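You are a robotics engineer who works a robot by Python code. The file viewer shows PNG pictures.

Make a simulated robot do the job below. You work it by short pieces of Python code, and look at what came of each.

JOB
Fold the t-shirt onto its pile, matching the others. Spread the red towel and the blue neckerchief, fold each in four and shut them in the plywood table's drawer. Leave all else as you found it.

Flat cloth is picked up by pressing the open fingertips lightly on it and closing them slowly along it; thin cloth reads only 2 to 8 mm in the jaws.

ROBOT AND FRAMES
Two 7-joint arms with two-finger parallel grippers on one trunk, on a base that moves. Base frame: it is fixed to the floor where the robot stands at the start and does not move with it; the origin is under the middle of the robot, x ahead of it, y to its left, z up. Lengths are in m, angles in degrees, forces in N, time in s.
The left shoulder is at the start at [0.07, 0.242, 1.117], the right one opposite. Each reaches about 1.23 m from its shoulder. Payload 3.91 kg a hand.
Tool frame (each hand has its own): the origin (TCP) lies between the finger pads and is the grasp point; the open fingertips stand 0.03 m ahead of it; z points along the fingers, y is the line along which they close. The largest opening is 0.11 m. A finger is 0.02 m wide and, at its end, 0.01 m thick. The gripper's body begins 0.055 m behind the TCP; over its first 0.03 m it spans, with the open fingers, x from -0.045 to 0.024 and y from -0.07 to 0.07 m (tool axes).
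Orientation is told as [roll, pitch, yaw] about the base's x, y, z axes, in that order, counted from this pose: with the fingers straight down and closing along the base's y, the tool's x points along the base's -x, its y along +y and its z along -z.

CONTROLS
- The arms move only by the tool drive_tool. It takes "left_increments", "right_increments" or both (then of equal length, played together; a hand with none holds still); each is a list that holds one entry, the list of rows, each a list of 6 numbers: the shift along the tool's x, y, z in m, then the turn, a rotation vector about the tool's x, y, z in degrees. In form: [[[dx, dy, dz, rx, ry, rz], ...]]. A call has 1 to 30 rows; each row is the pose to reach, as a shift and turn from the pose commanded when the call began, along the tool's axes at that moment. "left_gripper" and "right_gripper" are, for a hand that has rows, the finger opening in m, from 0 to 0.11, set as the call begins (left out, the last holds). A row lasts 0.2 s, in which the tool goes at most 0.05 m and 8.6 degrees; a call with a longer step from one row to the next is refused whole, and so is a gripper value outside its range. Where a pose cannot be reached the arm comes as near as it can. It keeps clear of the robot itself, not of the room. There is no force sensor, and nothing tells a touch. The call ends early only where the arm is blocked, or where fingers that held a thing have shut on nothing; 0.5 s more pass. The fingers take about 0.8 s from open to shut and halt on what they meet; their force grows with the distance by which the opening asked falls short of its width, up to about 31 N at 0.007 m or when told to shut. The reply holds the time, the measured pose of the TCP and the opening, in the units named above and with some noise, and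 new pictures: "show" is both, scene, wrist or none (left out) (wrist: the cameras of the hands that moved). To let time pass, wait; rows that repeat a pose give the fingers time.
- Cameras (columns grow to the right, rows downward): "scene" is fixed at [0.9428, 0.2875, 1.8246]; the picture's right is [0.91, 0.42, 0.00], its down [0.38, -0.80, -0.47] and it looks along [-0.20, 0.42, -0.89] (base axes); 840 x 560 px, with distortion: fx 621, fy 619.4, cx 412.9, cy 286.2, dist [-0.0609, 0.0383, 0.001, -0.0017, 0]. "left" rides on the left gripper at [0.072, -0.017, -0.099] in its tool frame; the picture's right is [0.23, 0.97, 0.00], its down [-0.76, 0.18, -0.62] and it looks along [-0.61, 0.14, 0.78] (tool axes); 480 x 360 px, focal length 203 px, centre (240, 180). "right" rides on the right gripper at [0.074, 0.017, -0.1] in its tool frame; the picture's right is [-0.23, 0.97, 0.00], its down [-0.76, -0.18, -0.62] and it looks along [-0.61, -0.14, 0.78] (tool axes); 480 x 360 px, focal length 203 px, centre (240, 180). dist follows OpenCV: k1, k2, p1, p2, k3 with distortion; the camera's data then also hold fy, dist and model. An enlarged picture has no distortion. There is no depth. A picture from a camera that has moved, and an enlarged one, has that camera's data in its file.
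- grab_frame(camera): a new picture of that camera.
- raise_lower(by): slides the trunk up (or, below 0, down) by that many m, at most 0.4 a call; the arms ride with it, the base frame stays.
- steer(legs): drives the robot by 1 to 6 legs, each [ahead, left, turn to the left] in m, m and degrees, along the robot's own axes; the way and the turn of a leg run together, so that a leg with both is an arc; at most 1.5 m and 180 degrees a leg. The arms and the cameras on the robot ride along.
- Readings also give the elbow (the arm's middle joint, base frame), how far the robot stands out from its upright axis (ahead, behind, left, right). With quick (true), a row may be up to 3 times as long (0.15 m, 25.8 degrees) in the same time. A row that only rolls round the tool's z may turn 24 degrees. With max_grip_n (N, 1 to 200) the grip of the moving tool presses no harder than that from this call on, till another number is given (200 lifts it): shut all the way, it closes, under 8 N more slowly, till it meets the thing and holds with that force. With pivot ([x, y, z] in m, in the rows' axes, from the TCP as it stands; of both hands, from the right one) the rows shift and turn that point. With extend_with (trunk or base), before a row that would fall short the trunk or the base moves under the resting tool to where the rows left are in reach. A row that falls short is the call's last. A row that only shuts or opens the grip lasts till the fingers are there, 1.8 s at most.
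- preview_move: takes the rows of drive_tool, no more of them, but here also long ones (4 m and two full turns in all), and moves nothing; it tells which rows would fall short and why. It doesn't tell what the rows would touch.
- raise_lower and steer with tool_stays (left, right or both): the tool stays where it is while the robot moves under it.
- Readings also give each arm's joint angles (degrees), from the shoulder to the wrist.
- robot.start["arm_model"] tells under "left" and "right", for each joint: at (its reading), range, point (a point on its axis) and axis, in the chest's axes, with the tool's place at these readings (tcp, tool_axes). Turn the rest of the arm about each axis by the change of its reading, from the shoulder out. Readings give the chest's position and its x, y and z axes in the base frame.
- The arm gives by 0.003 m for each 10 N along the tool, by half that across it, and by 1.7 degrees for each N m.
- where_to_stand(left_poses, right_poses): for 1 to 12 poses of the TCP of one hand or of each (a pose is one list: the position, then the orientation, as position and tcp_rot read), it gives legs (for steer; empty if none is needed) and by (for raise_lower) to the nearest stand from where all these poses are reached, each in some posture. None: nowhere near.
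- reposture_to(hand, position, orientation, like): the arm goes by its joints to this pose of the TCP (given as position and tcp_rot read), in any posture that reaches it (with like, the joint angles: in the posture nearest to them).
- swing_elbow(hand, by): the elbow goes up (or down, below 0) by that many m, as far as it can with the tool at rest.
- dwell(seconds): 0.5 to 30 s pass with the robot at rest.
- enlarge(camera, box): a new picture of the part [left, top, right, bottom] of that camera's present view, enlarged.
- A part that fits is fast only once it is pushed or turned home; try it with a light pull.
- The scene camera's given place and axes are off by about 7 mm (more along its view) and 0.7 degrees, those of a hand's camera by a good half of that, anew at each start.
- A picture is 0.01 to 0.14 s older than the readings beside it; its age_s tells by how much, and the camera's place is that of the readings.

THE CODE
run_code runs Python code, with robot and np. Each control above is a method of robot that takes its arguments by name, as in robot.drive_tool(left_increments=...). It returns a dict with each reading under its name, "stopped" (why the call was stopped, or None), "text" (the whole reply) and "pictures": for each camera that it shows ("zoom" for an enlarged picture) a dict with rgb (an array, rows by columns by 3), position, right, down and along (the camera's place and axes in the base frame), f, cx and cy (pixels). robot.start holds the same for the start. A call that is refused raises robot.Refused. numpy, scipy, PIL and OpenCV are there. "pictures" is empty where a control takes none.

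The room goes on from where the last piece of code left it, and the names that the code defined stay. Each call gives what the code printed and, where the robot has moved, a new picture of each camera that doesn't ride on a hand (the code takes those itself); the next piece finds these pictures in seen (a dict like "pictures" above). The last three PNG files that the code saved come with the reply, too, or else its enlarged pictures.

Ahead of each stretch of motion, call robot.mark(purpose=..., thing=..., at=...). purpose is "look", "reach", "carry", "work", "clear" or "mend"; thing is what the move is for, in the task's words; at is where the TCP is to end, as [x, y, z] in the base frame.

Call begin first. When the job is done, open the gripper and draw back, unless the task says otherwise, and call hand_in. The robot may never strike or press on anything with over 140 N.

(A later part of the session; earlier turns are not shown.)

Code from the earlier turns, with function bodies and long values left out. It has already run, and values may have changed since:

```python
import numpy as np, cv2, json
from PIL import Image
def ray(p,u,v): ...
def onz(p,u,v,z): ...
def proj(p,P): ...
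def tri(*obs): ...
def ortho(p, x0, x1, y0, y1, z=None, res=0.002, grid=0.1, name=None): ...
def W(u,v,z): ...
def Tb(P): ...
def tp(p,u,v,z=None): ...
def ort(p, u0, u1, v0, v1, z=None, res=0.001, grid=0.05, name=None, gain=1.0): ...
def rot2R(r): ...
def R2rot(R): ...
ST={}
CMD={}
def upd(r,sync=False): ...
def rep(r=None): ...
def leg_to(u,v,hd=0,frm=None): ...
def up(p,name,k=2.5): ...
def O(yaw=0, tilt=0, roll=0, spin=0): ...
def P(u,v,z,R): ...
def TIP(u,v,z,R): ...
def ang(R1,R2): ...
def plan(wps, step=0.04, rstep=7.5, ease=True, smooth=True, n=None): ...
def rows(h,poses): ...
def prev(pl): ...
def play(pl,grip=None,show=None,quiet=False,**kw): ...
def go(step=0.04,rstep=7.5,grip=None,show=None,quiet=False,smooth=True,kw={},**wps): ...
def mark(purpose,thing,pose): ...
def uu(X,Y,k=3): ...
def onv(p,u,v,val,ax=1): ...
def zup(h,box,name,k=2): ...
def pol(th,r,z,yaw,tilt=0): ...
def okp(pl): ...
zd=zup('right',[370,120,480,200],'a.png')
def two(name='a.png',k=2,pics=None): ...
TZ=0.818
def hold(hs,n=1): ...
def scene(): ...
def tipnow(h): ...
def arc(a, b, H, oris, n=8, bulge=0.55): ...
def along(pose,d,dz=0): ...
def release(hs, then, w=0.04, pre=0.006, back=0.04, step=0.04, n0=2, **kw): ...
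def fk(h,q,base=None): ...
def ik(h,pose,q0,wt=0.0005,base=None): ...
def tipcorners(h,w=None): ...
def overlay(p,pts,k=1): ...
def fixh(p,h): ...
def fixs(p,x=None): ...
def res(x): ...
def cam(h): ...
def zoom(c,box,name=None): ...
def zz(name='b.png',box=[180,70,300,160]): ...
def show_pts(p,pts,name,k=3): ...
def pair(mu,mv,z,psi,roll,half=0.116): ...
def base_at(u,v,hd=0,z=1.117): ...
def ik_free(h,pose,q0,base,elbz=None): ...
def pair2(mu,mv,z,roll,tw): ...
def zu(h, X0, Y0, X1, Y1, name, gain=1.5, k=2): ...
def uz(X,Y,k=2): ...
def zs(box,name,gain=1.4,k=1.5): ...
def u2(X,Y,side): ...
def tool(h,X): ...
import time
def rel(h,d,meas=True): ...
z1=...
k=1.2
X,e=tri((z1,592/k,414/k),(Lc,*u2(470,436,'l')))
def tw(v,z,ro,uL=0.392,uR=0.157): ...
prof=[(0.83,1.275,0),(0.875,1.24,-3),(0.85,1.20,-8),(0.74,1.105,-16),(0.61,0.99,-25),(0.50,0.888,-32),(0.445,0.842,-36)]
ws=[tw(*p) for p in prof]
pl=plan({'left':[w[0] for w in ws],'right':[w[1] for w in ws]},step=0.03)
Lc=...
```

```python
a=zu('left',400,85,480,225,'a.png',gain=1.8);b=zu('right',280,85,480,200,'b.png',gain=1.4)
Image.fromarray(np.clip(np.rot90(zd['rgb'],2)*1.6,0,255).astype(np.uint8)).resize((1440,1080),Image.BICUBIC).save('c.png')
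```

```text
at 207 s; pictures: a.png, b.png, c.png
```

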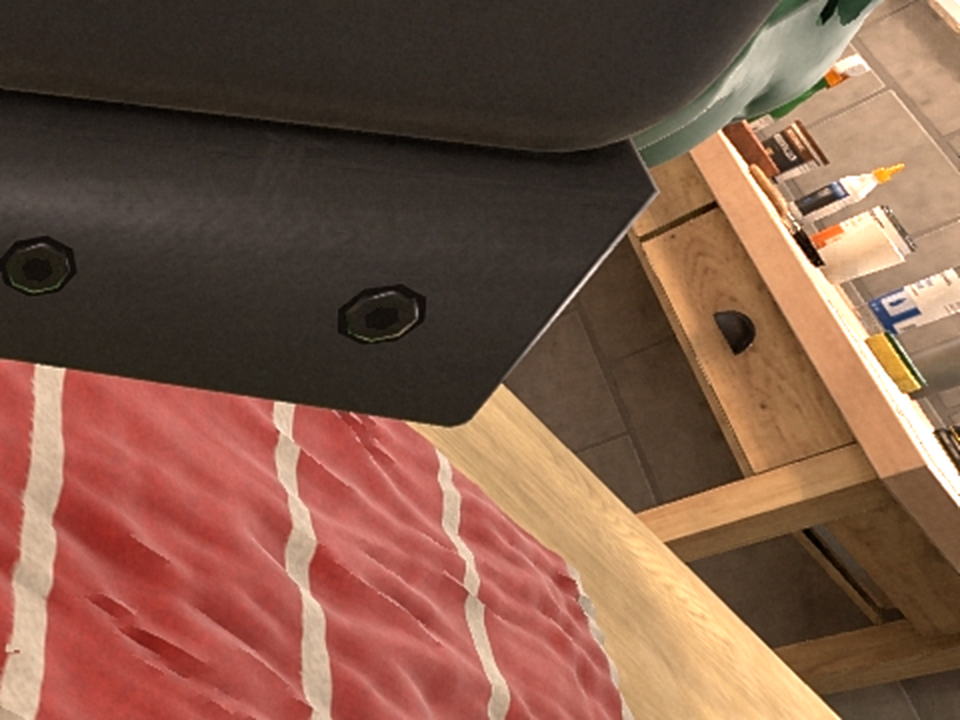

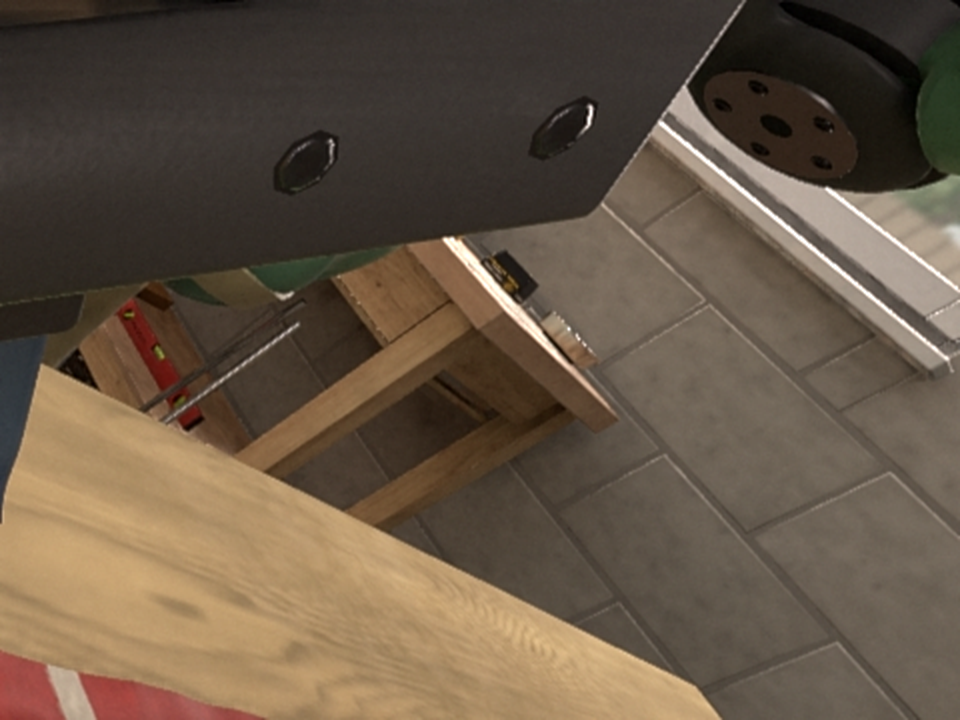

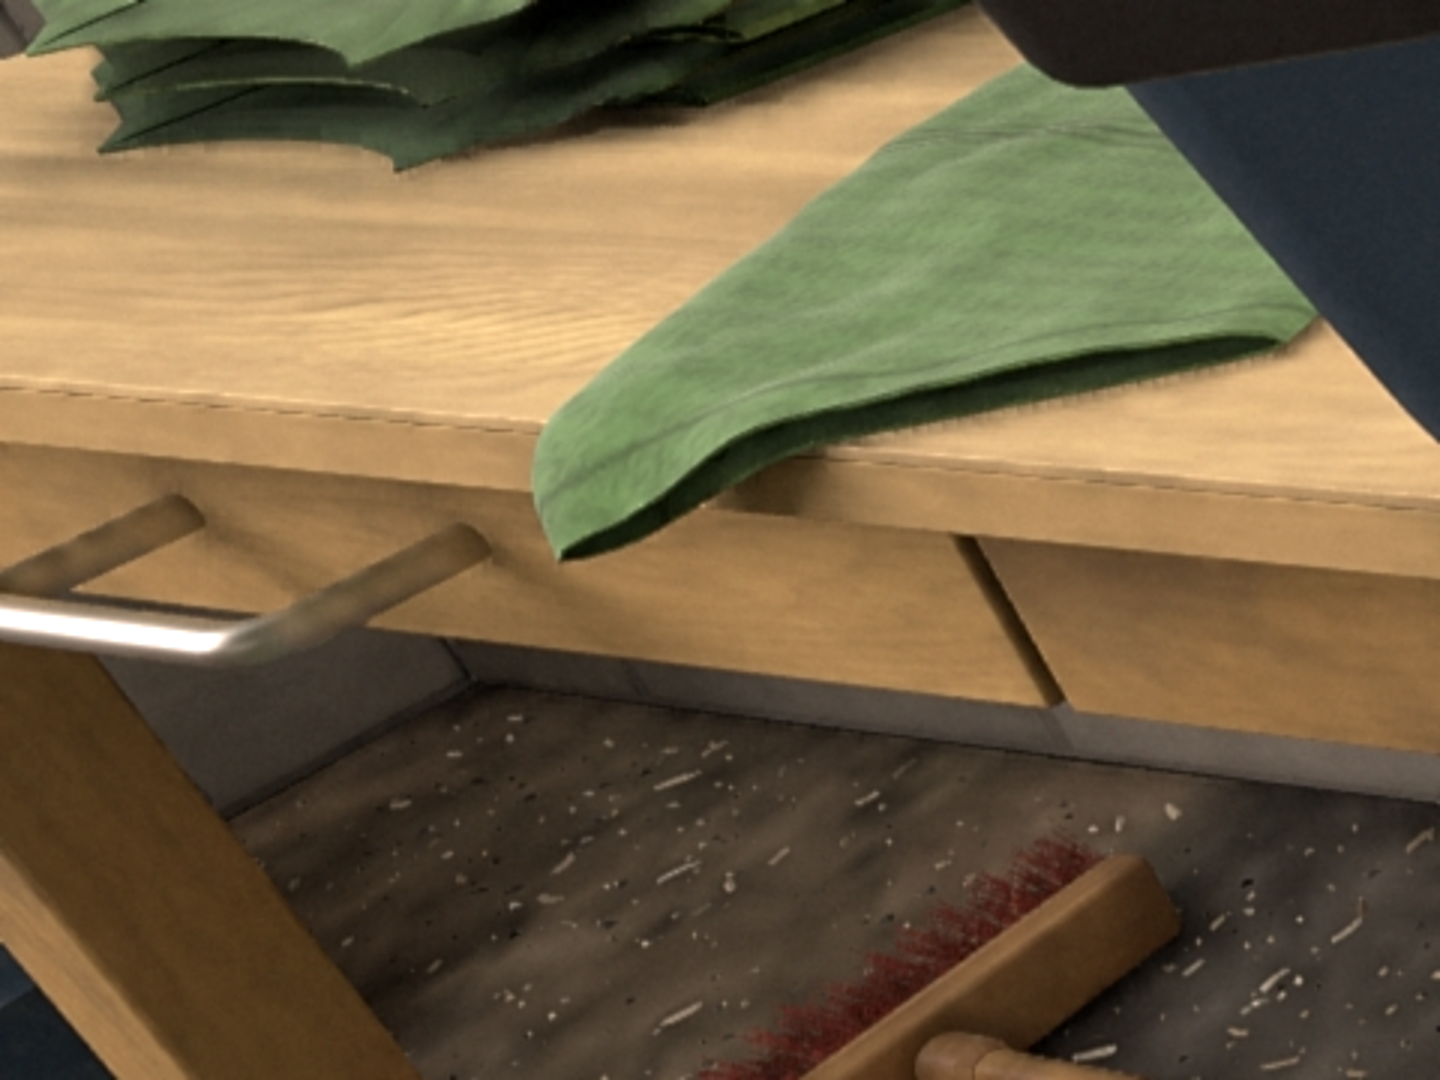

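```python
def brush(head,rest,w,step=0.035,**kw):
    st0=dict(CMD)
    for h in head: CMD[h]=head[h][-1]
    pl=plan(rest,step=step);CMD.update(st0)
    pl={h:head[h]+pl[h] for h in head}
    assert okp(pl)
    return play(pl,grip=w,**kw)
def lr(ws): return {'left':[w[0] for w in ws],'right':[w[1] for w in ws]}
head=lr([tw(0.444,0.842,-34),tw(0.442,0.843,-31)])
rest=lr([tw(0.415,0.838,-20),tw(0.388,0.836,-10),tw(0.385,0.88,-3)])
rest['left']+=[TIP(0.385,0.62,0.93,O(180)),TIP(0.376,0.82,0.885,O(180)),TIP(0.374,0.849,0.85,O(180))]
rest['right']+=[TIP(0.148,0.62,0.93,O(180)),TIP(0.142,0.83,0.885,O(180)),TIP(0.141,0.857,0.85,O(180))]
mark('reach','red towel',rest['left'][-1])
r=brush(head,rest,0.04,step=0.042)
Lc,Rc=two();S2=scene();ort(S2,-0.1,0.8,0.2,1.1,z=0.824,res=0.001,name='o.png',gain=1.2);
a=ort(Rc,0.03,0.28,0.73,0.98,z=0.824,res=0.0005,grid=0.02);b=ort(Lc,0.25,0.5,0.73,0.98,z=0.824,res=0.0005,grid=0.02)
Image.fromarray(np.hstack([a,b])).save('c.png')
```

```text
PREVIEW 21 rows: every row is in reach
left [0.3744 0.8497 0.88  ] rot [  0.    0.  179.9] w 0.04 err [0.0004 0.0007 0.    ] elb [0.26 1.33 1.16] [116.3, 78.9, -123.8, 127.8, 88.5, -80.8, -97.6]
right [0.1417 0.8572 0.8791] rot [   0.2    0.  -179.9] w 0.0398 err [ 0.0007  0.0002 -0.0009] elb [0.04 0.47 1.37] [121.5, -15.0, -112.2, 115.2, -70.9, 51.8, 82.5]
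t 212.1 base [-0.3413  0.8204] -35.0 chest z 1.1166 out [0.64, 0.27, 0.86, 0.32] stopped None
at 212 s; pictures: scene, a.png, o.png, c.png
```

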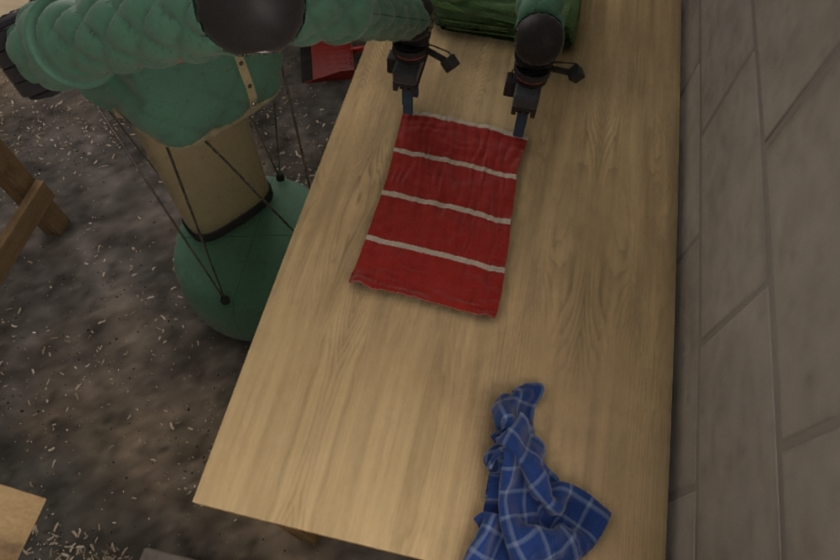

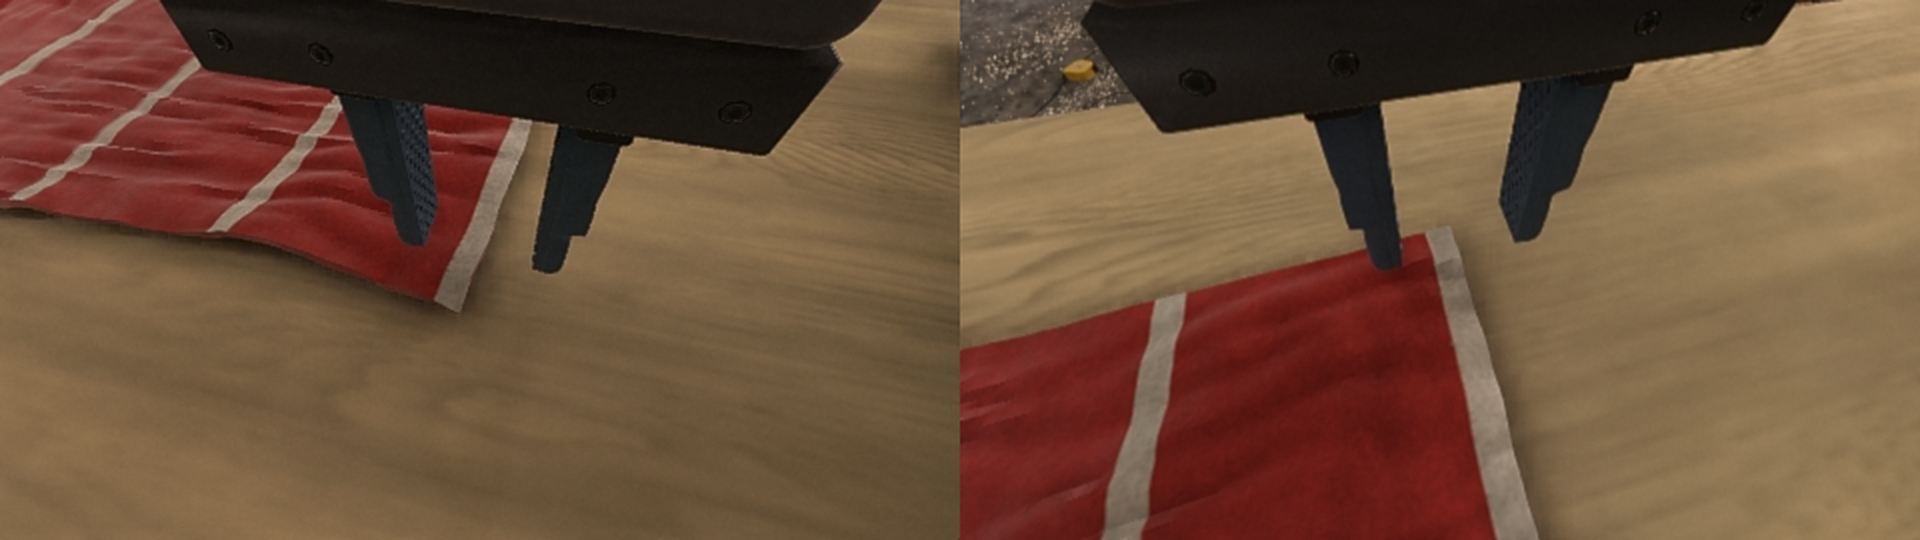

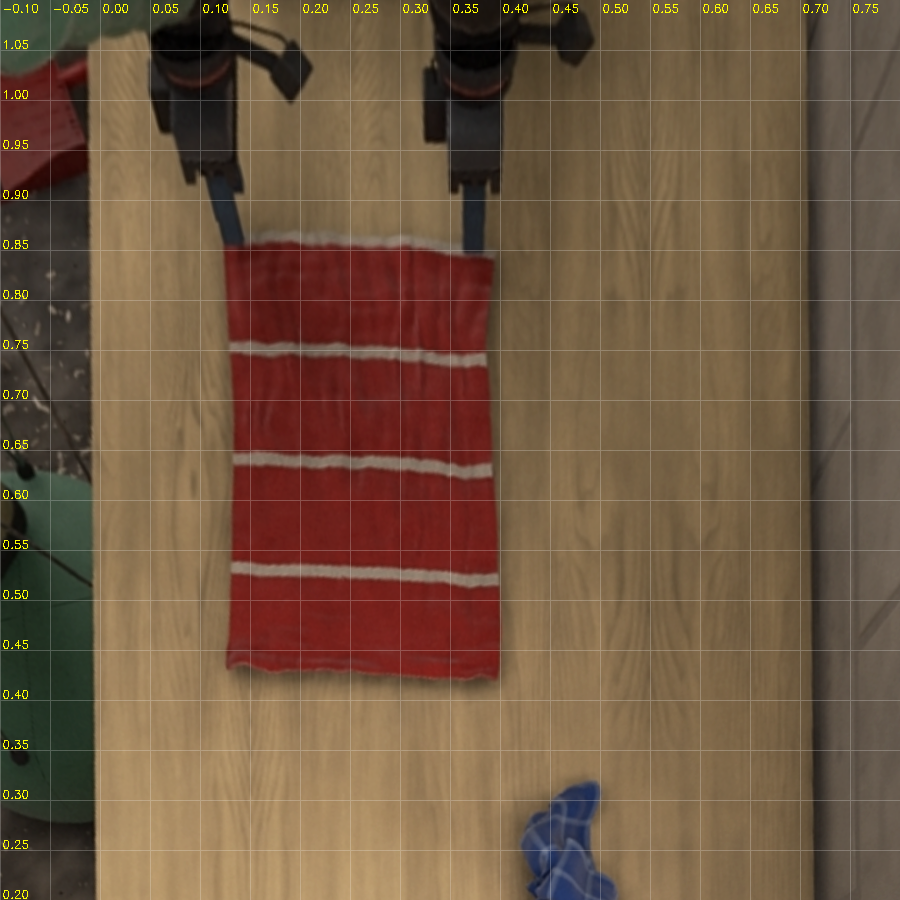

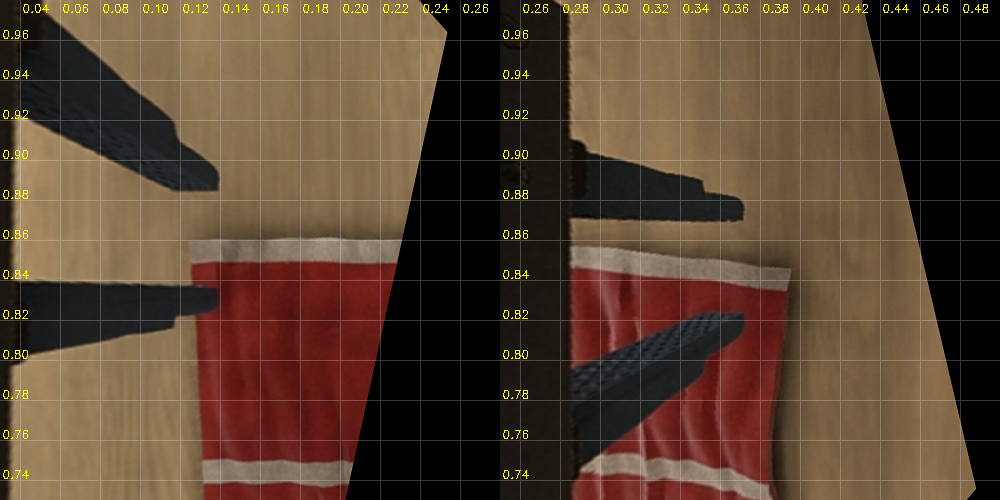

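```python
def pinch(thing,**poses):
    mark('reach',thing,list(poses.values())[0])
    go(step=0.018,quiet=True,**{h:[p] for h,p in poses.items()})
    mark('work',thing,list(poses.values())[0])
    return play(hold(list(poses)),grip=0.0,max_grip_n=7.5)
r=pinch('red towel',left=TIP(0.377,0.836,0.8198,O(177)),right=TIP(0.141,0.849,0.8198,O(180)))
zz(box=[170,70,310,175]);S2=scene();ort(S2,-0.1,0.6,0.3,1.0,z=0.825,res=0.0008,name='o.png',gain=1.2);
```

```text
left [0.378  0.8357 0.8527] rot [  0.2   0.  176.8] w 0.0207 err [ 0.001  -0.0003  0.0029] elb [0.28 1.32 1.16] [112.9, 76.8, -124.0, 126.4, 86.8, -77.4, -99.7]
right [0.1418 0.8482 0.8527] rot [  0.3   0.  179.7] w 0.0064 err [ 0.0008 -0.0008  0.0029] elb [0.05 0.47 1.36] [120.1, -15.7, -114.7, 115.1, -73.0, 50.1, 83.4]
t 216.1 base [-0.3414  0.8203] -35.0 chest z 1.1167 out [0.66, 0.27, 0.86, 0.32] stopped None
at 216 s; pictures: scene, b.png, o.png
```

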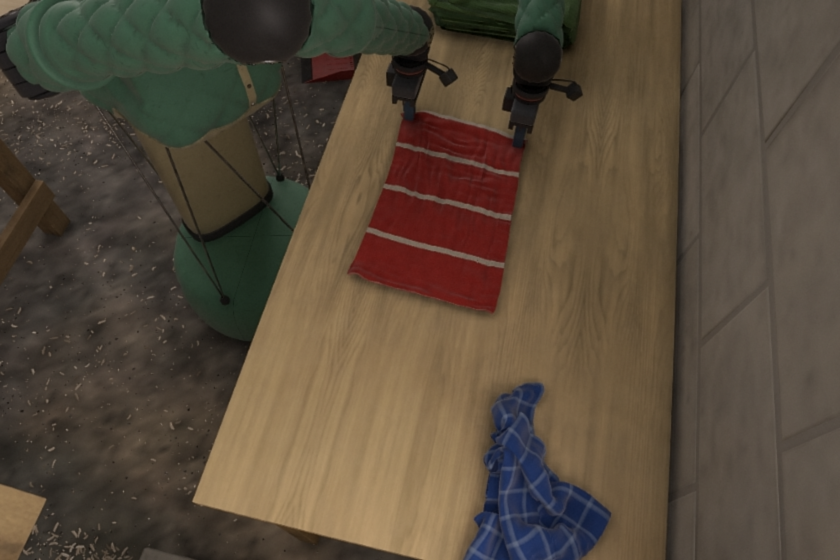

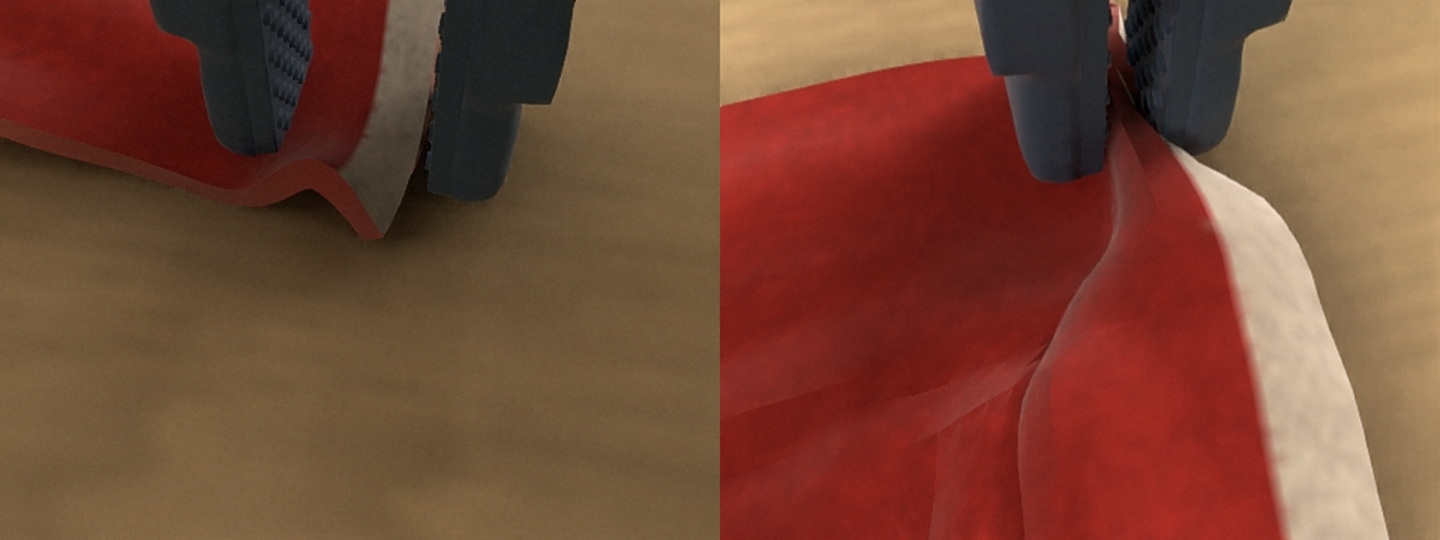

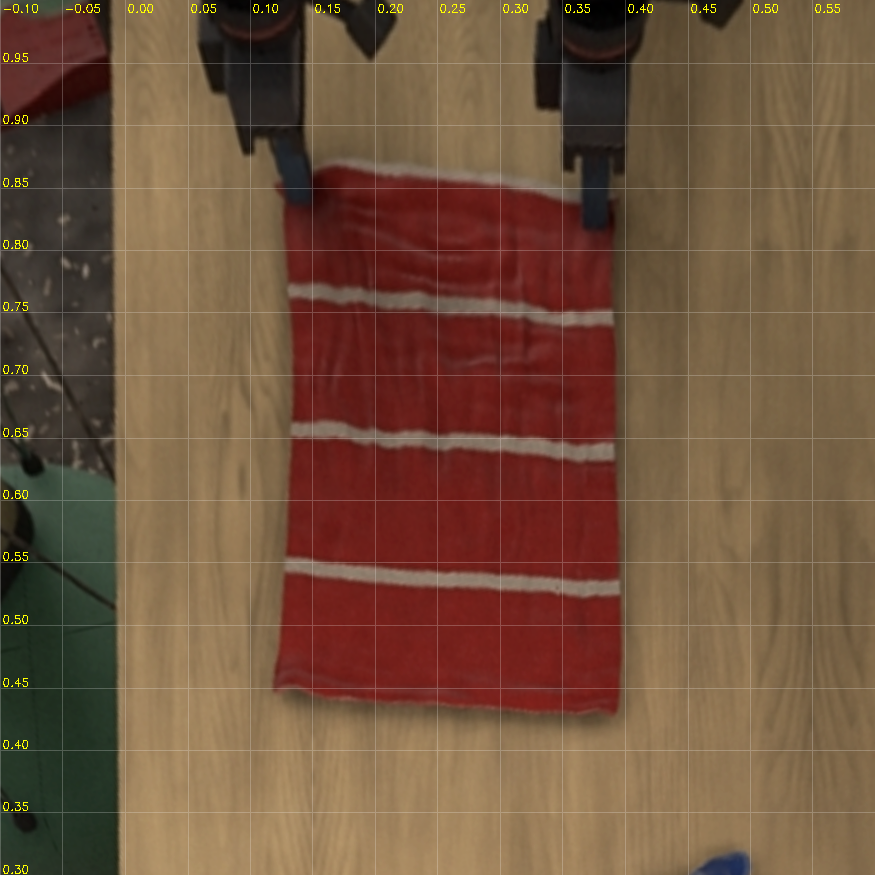

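```python
def foldpath(h,b,apex,ori,zend=0.843):
    a=tipnow(h);out=[]
    for x,z,s_ in [(0.10,0.24,0),(0.30,0.72,0),(0.485,1.0,0.1),(0.66,0.84,0.4),(0.84,0.46,0.75),(1.0,0.0,1.0)]:
        p=a[:2]+(np.array(b)-a[:2])*x;zb=TZ+0.004 if x<0.5 else zend
        out.append(TIP(p[0],p[1],zb+z*(TZ+0.004+apex-zb),ori(s_)))
    return out
mark('work','red towel',TIP(0.376,0.453,0.843,O(177,0,-35)))
r=play(hold(['left','right']),grip=0.0,max_grip_n=22)
lw=foldpath('left',(0.376,0.454),0.168,lambda s:O(177,0,-35*s));rw=foldpath('right',(0.137,0.470),0.168,lambda s:O(178,0,-35*s))
pl=plan({'left':lw,'right':rw},step=0.03)
if 0.002<ST['left_gripper_width']<0.009 and okp(pl):
    r=play(pl)
    Lc,Rc=two();S2=scene();ort(S2,-0.1,0.6,0.3,1.0,z=0.828,res=0.0008,name='o.png',gain=1.2);
    a=ort(Rc,0.03,0.28,0.33,0.58,z=0.824,res=0.0005,grid=0.02);b=ort(Lc,0.25,0.5,0.33,0.58,z=0.824,res=0.0005,grid=0.02)
    Image.fromarray(np.hstack([a,b])).save('c.png')
```

```text
left [0.3779 0.8354 0.8527] rot [  0.3   0.  176.9] w 0.0039 err [ 0.0009 -0.0006  0.0029] elb [0.28 1.32 1.16] [112.8, 76.8, -123.9, 126.4, 86.8, -77.3, -99.6]
right [0.1417 0.8483 0.8528] rot [   0.3   -0.2 -179.9] w 0.0046 err [ 0.0007 -0.0007  0.003 ] elb [0.05 0.47 1.36] [120.0, -15.7, -114.7, 115.1, -72.9, 50.2, 83.0]
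t 217.1 base [-0.3414  0.8203] -35.0 chest z 1.1167 out [0.66, 0.27, 0.86, 0.32] stopped None
PREVIEW 19 rows: every row is in reach
left [0.3756 0.4364 0.8676] rot [-35.1   0.  177.1] w 0.0041 err [ 0.0005 -0.0004  0.    ] elb [0.36 0.79 1.23] [104.3, 18.1, -121.3, 84.3, 107.7, -100.3, -89.2]
right [0.1361 0.452  0.8673] rot [-34.8  -0.2 178. ] w 0.0043 err [-0.0003 -0.0008 -0.0003] elb [-0.26  0.07  1.18] [100.5, 40.6, -112.7, 118.2, -58.9, 51.7, 27.7]
t 222.1 base [-0.3414  0.8203] -35.0 chest z 1.1174 out [0.93, 0.27, 0.48, 0.66] stopped None
at 222 s; pictures: scene, a.png, o.png, c.png
```

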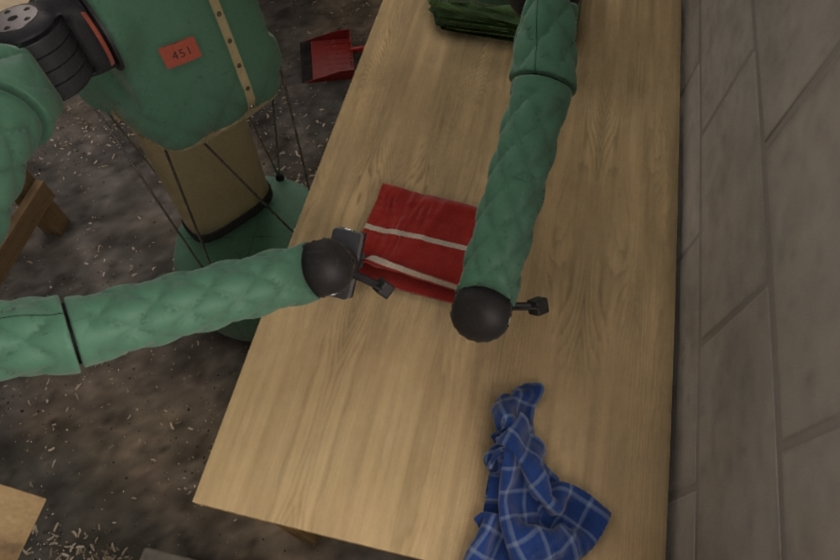

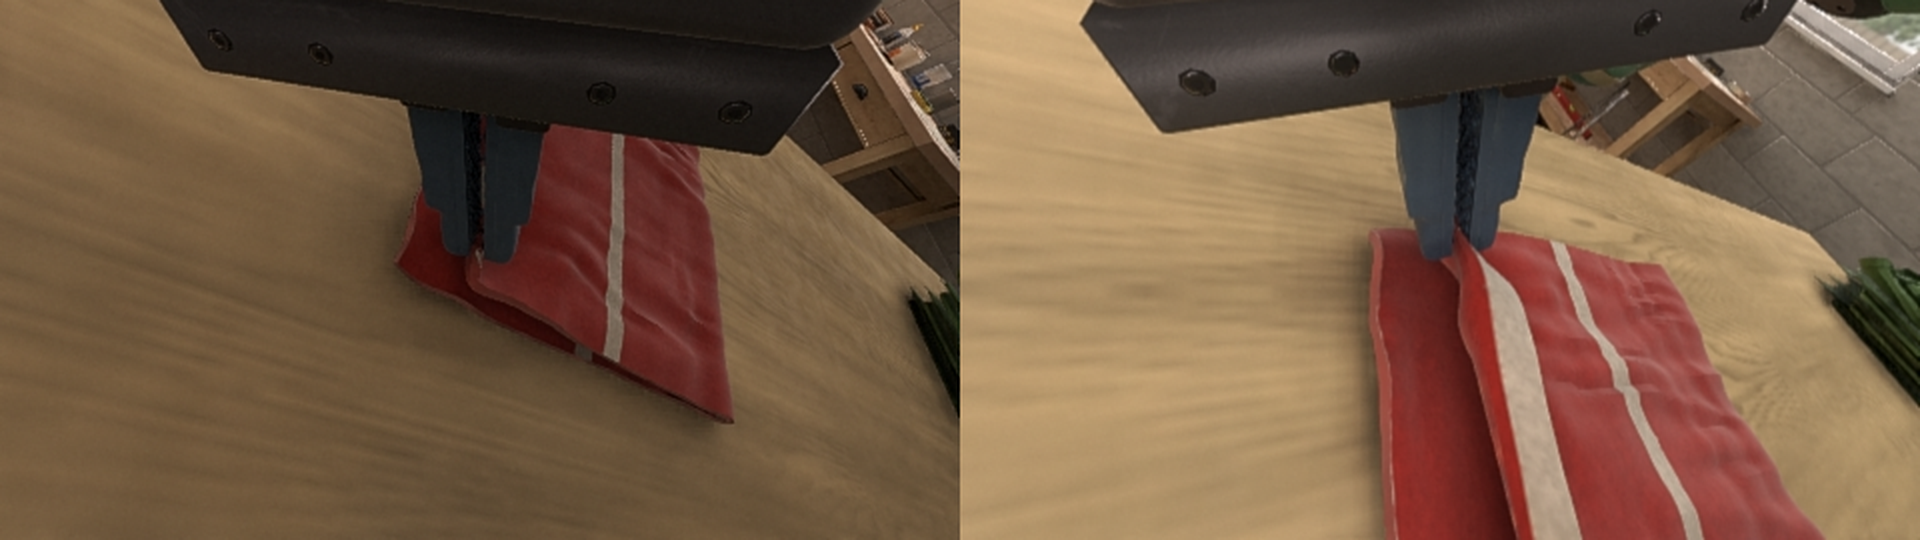

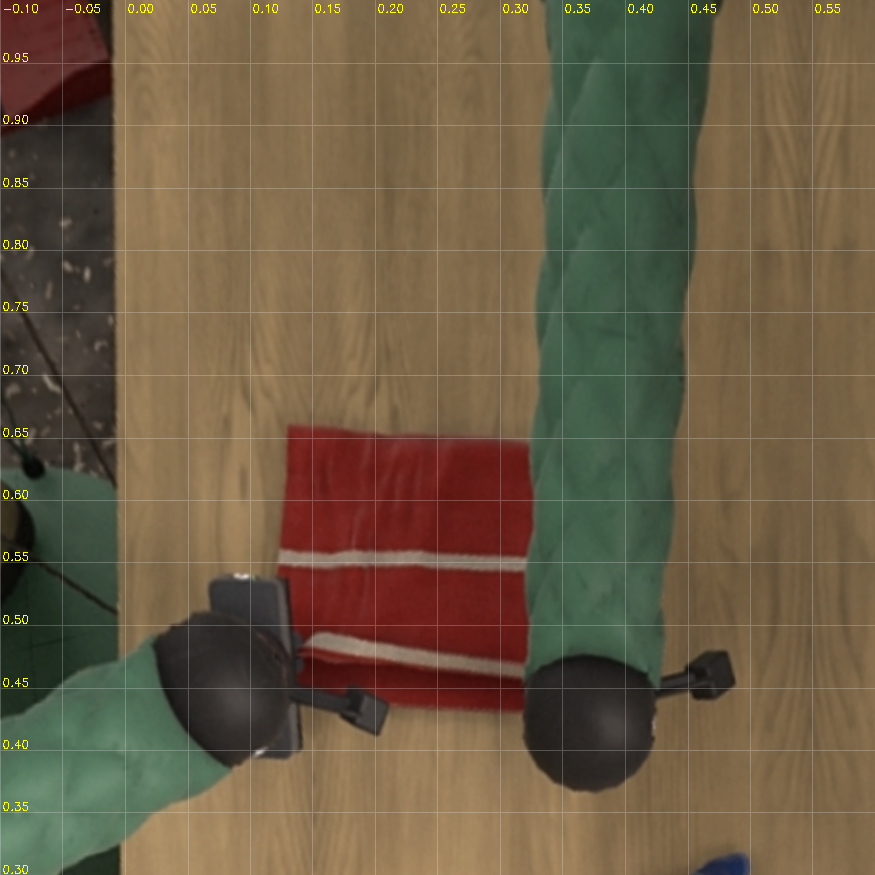

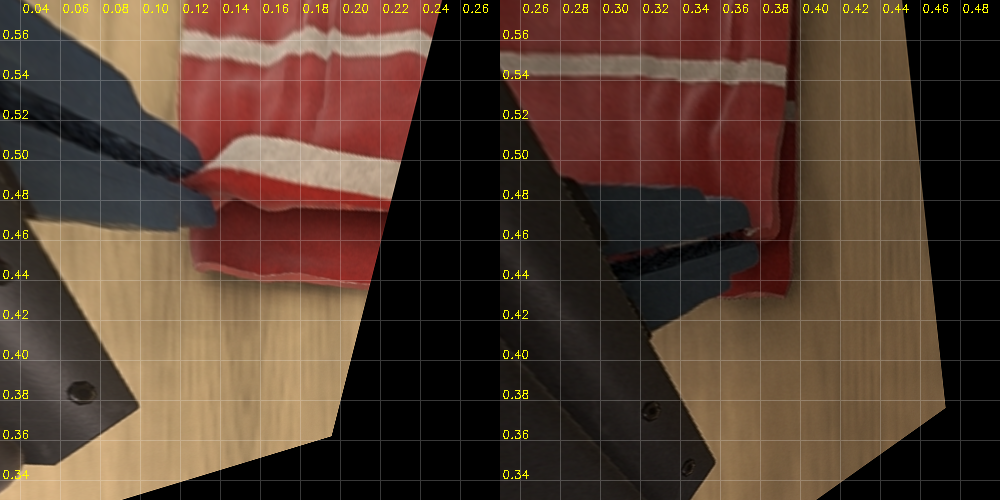

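```python
def t2(dv,z,ro): return TIP(0.376,0.454+dv,z,O(177,0,ro)),TIP(0.137,0.470+dv,z,O(178,0,ro))
head=lr([t2(-0.001,0.844,-33),t2(-0.003,0.846,-30)])
rest=lr([t2(-0.03,0.842,-19),t2(-0.058,0.840,-9),t2(-0.06,0.885,-2)])
rest['left']+=[TIP(0.378,0.56,0.90,O(235)),TIP(0.379,0.622,0.86,O(268))]
rest['right']+=[TIP(0.28,0.41,0.90,O(125)),TIP(0.381,0.449,0.86,O(88))]
mark('reach','red towel',rest['left'][-1])
r=brush(head,rest,{'left':0.04,'right':0.04},step=0.042)
Lc,Rc=two();S2=scene();ort(S2,-0.1,0.6,0.3,1.0,z=0.828,res=0.0008,name='o.png',gain=1.2);
a=ort(Rc,0.25,0.5,0.35,0.6,z=0.828,res=0.0005,grid=0.02);b=ort(Lc,0.25,0.5,0.47,0.72,z=0.828,res=0.0005,grid=0.02)
Image.fromarray(np.hstack([a,b])).save('c.png')
```

```text
PREVIEW 20 rows: every row is in reach
left [0.3801 0.6229 0.8893] rot [ -0.2  -0.1 -91.8] w 0.04 err [ 0.0011  0.0009 -0.0007] elb [0.37 1.1  1.25] [113.5, 50.3, -123.0, 115.0, 97.4, -70.7, 2.5]
right [0.3809 0.449  0.8901] rot [-0.2  0.3 88.1] w 0.0403 err [-0.0001  0.      0.0001] elb [-0.03  0.26  1.32] [114.0, 7.1, -126.7, 87.7, -61.9, 60.3, 122.3]
t 227.3 base [-0.3414  0.8203] -35.0 chest z 1.1171 out [0.86, 0.27, 0.74, 0.36] stopped None
at 227 s; pictures: scene, a.png, o.png, c.png
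```

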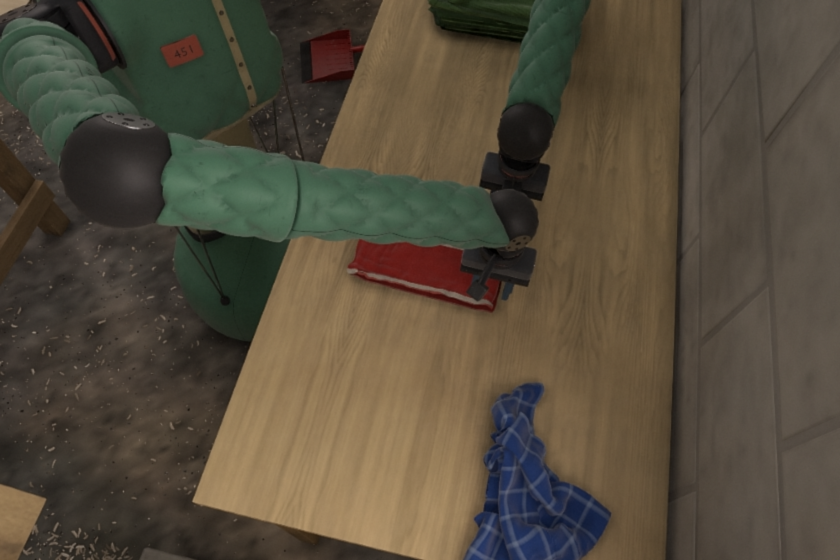

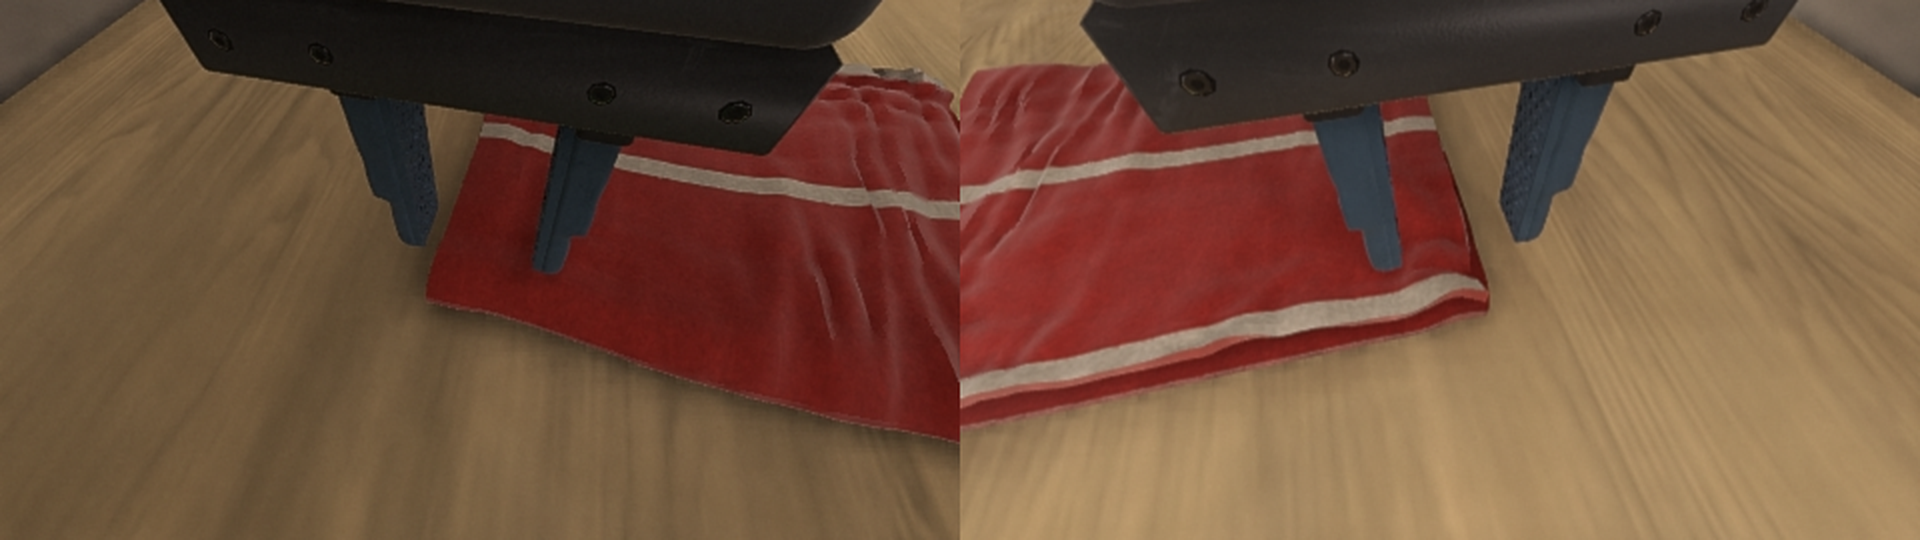

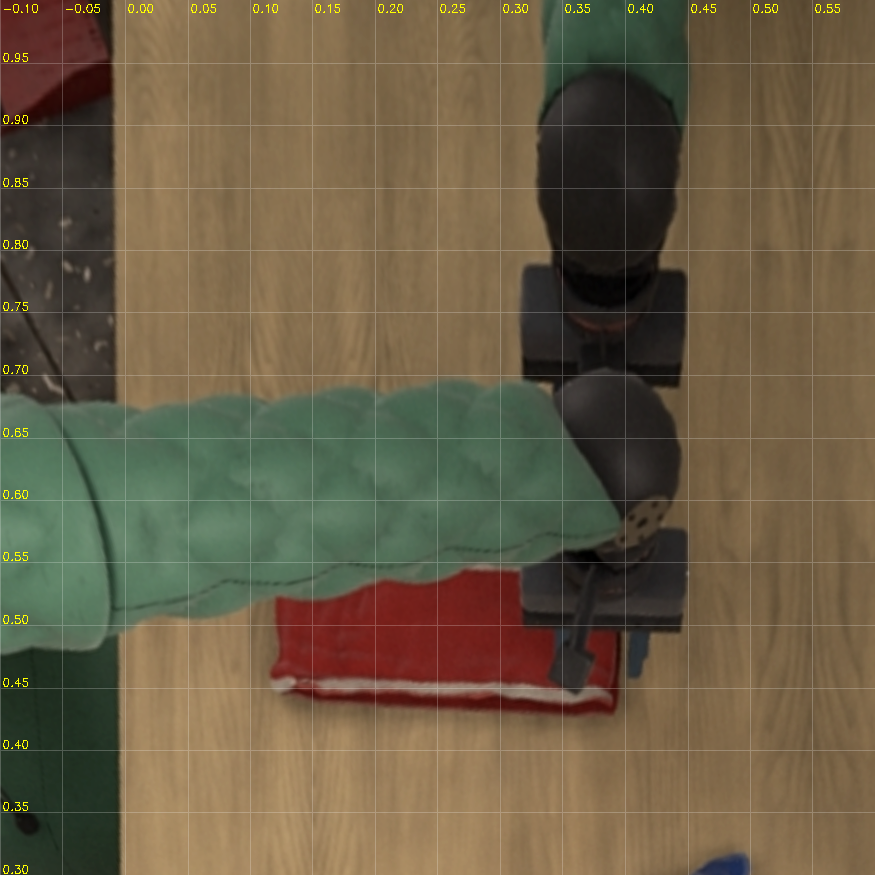

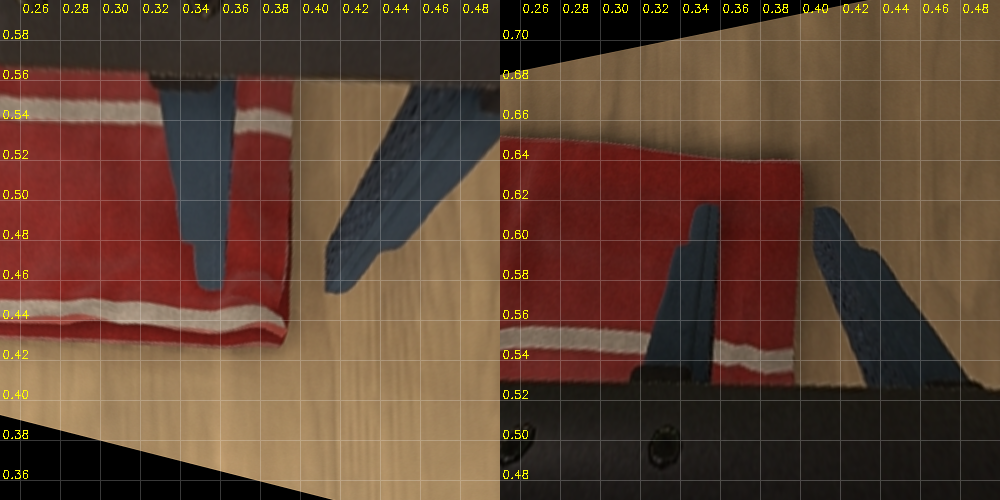

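```python
def pinch(thing,w=None,f=22,**poses):
    mark('reach',thing,list(poses.values())[0])
    go(step=0.018,quiet=True,grip=w,**{h:[p] for h,p in poses.items()})
    mark('work',thing,list(poses.values())[0])
    r=play(hold(list(poses)),grip=0.0,max_grip_n=7.5,quiet=True)
    if max(ST[h+'_gripper_width'] for h in poses)>0.011: r=play(hold(list(poses)),grip=0.0,max_grip_n=f,quiet=True)
    rep();return r
r=pinch('red towel',w=0.046,left=TIP(0.382,0.620,0.8205,O(-92,0,-5)),right=TIP(0.378,0.450,0.8205,O(88,0,5)))
zz(box=[170,70,310,175]);S2=scene();ort(S2,-0.1,0.6,0.3,1.0,z=0.828,res=0.0008,name='o.png',gain=1.2);Lc,Rc=two();
```

```text
left [0.385  0.6196 0.8544] rot [ -5.1  -0.4 -91.7] w 0.0078 err [ 0.0004 -0.0003  0.004 ] elb [0.37 1.09 1.22] [109.6, 49.8, -122.7, 111.8, 100.5, -68.9, -1.2]
right [0.3812 0.4493 0.8544] rot [ 5.1  0.1 88.2] w 0.0092 err [ 0.0005 -0.0006  0.004 ] elb [-0.01  0.27  1.29] [110.5, 5.4, -127.1, 83.9, -59.8, 64.2, 119.8]
t 233.1 base [-0.3413  0.8202] -35.0 chest z 1.1169 out [0.88, 0.27, 0.74, 0.35] stopped None
at 233 s; pictures: scene, b.png, o.png, a.png
```

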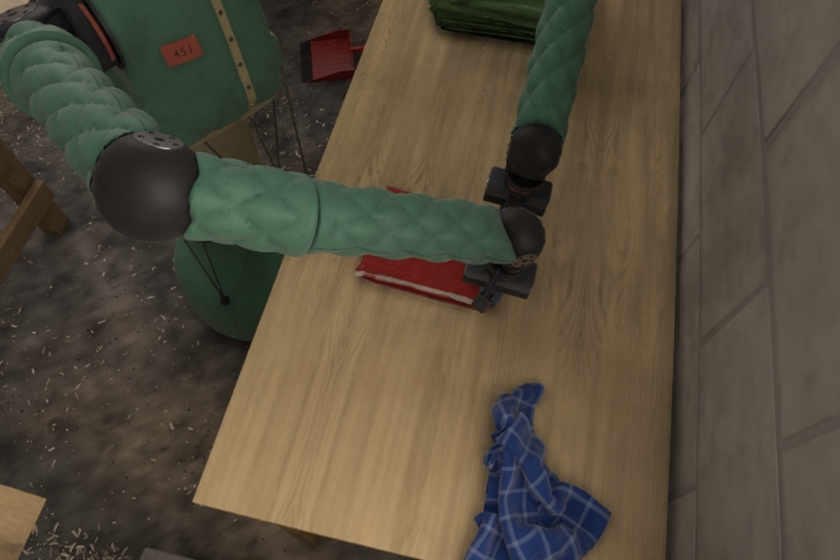

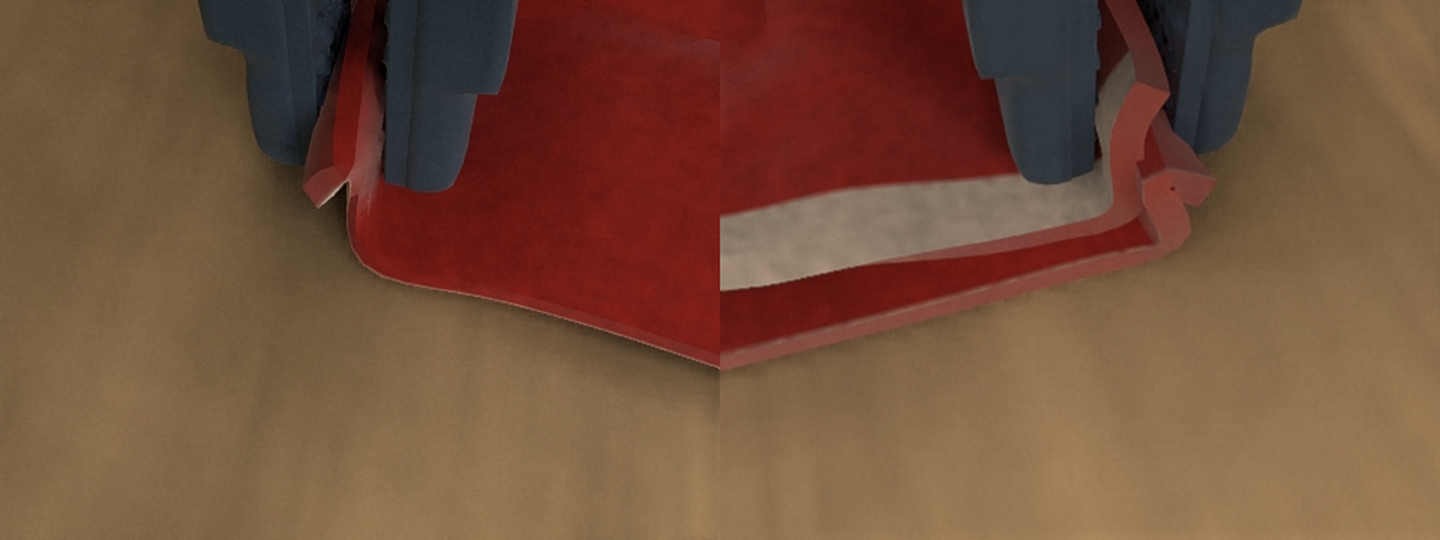

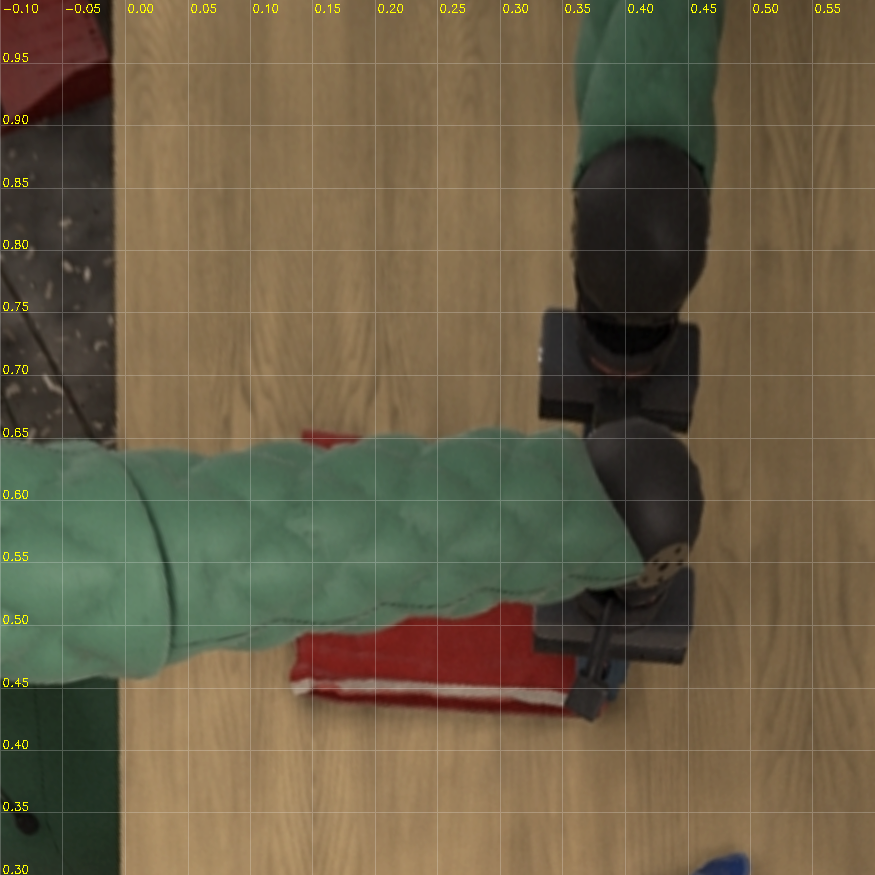

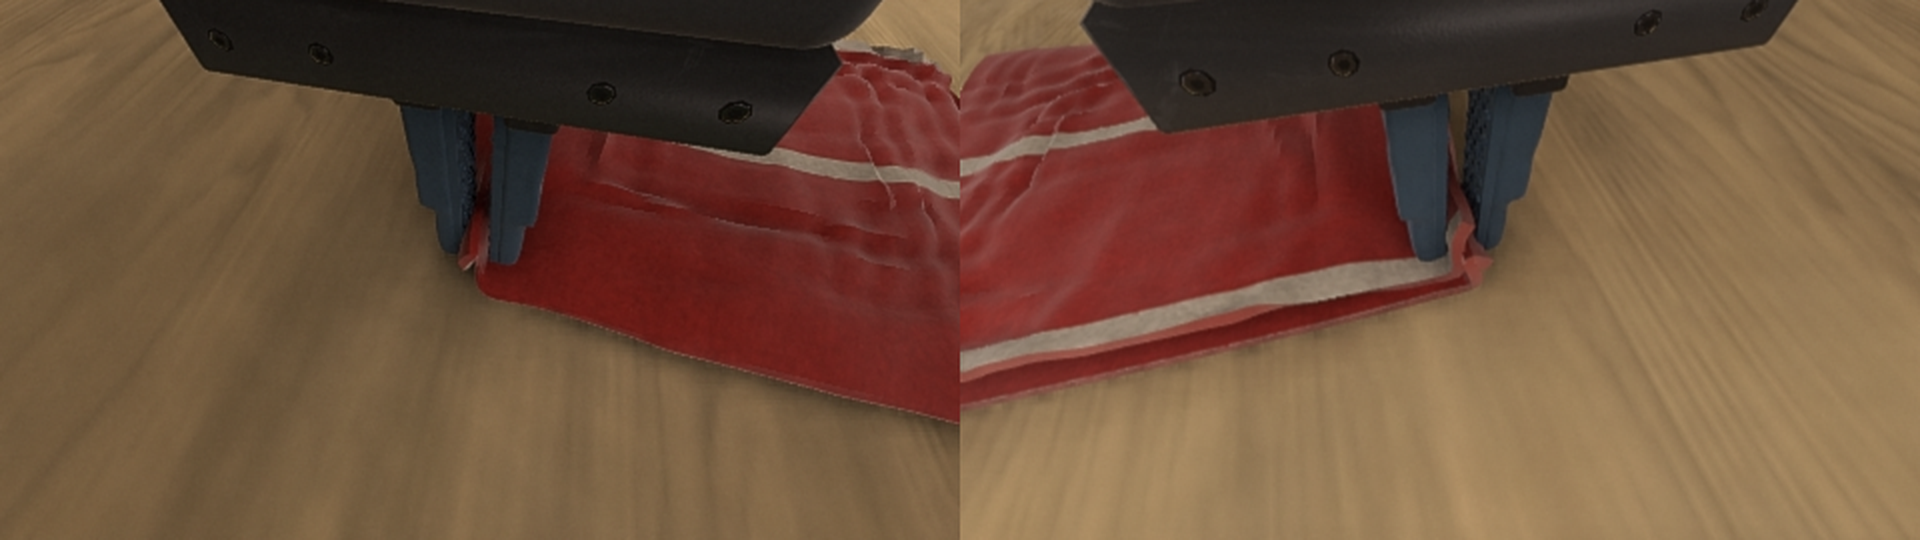

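```python
lw=foldpath('left',(0.173,0.635),0.098,lambda s:O(-92-2*s,0,-5+37*s),zend=0.850);rw=foldpath('right',(0.163,0.465),0.098,lambda s:O(88-2*s,0,5-37*s),zend=0.850)
pl=plan({'left':lw,'right':rw},step=0.022)
if okp(pl):
    mark('work','red towel',lw[-1])
    r=play(pl,grip=0.0,max_grip_n=22)
    Lc,Rc=two();S2=scene();ort(S2,-0.1,0.6,0.3,1.0,z=0.835,res=0.0008,name='o.png',gain=1.2);
    a=ort(Rc,0.05,0.3,0.35,0.6,z=0.827,res=0.0005,grid=0.02);b=ort(Lc,0.05,0.3,0.47,0.72,z=0.827,res=0.0005,grid=0.02)
    Image.fromarray(np.hstack([a,b])).save('c.png')
```

```text
PREVIEW 15 rows: every row is in reach
left [0.1579 0.6362 0.8745] rot [ 31.8   0.  -94. ] w 0.0069 err [ 0.0008  0.0001 -0.0009] elb [0.36 0.94 1.3 ] [115.6, 31.8, -128.0, 144.6, 62.6, -84.3, 55.3]
right [0.1476 0.4657 0.8756] rot [-32.   -0.1  86.2] w 0.0064 err [ 0.0004 -0.0004  0.0002] elb [-0.21  0.1   1.25] [108.8, 33.7, -120.0, 133.7, -127.5, 56.3, 172.8]
t 237.2 base [-0.3414  0.8203] -35.0 chest z 1.1167 out [0.63, 0.27, 0.6, 0.61] stopped None
at 237 s; pictures: scene, a.png, o.png, c.png
```

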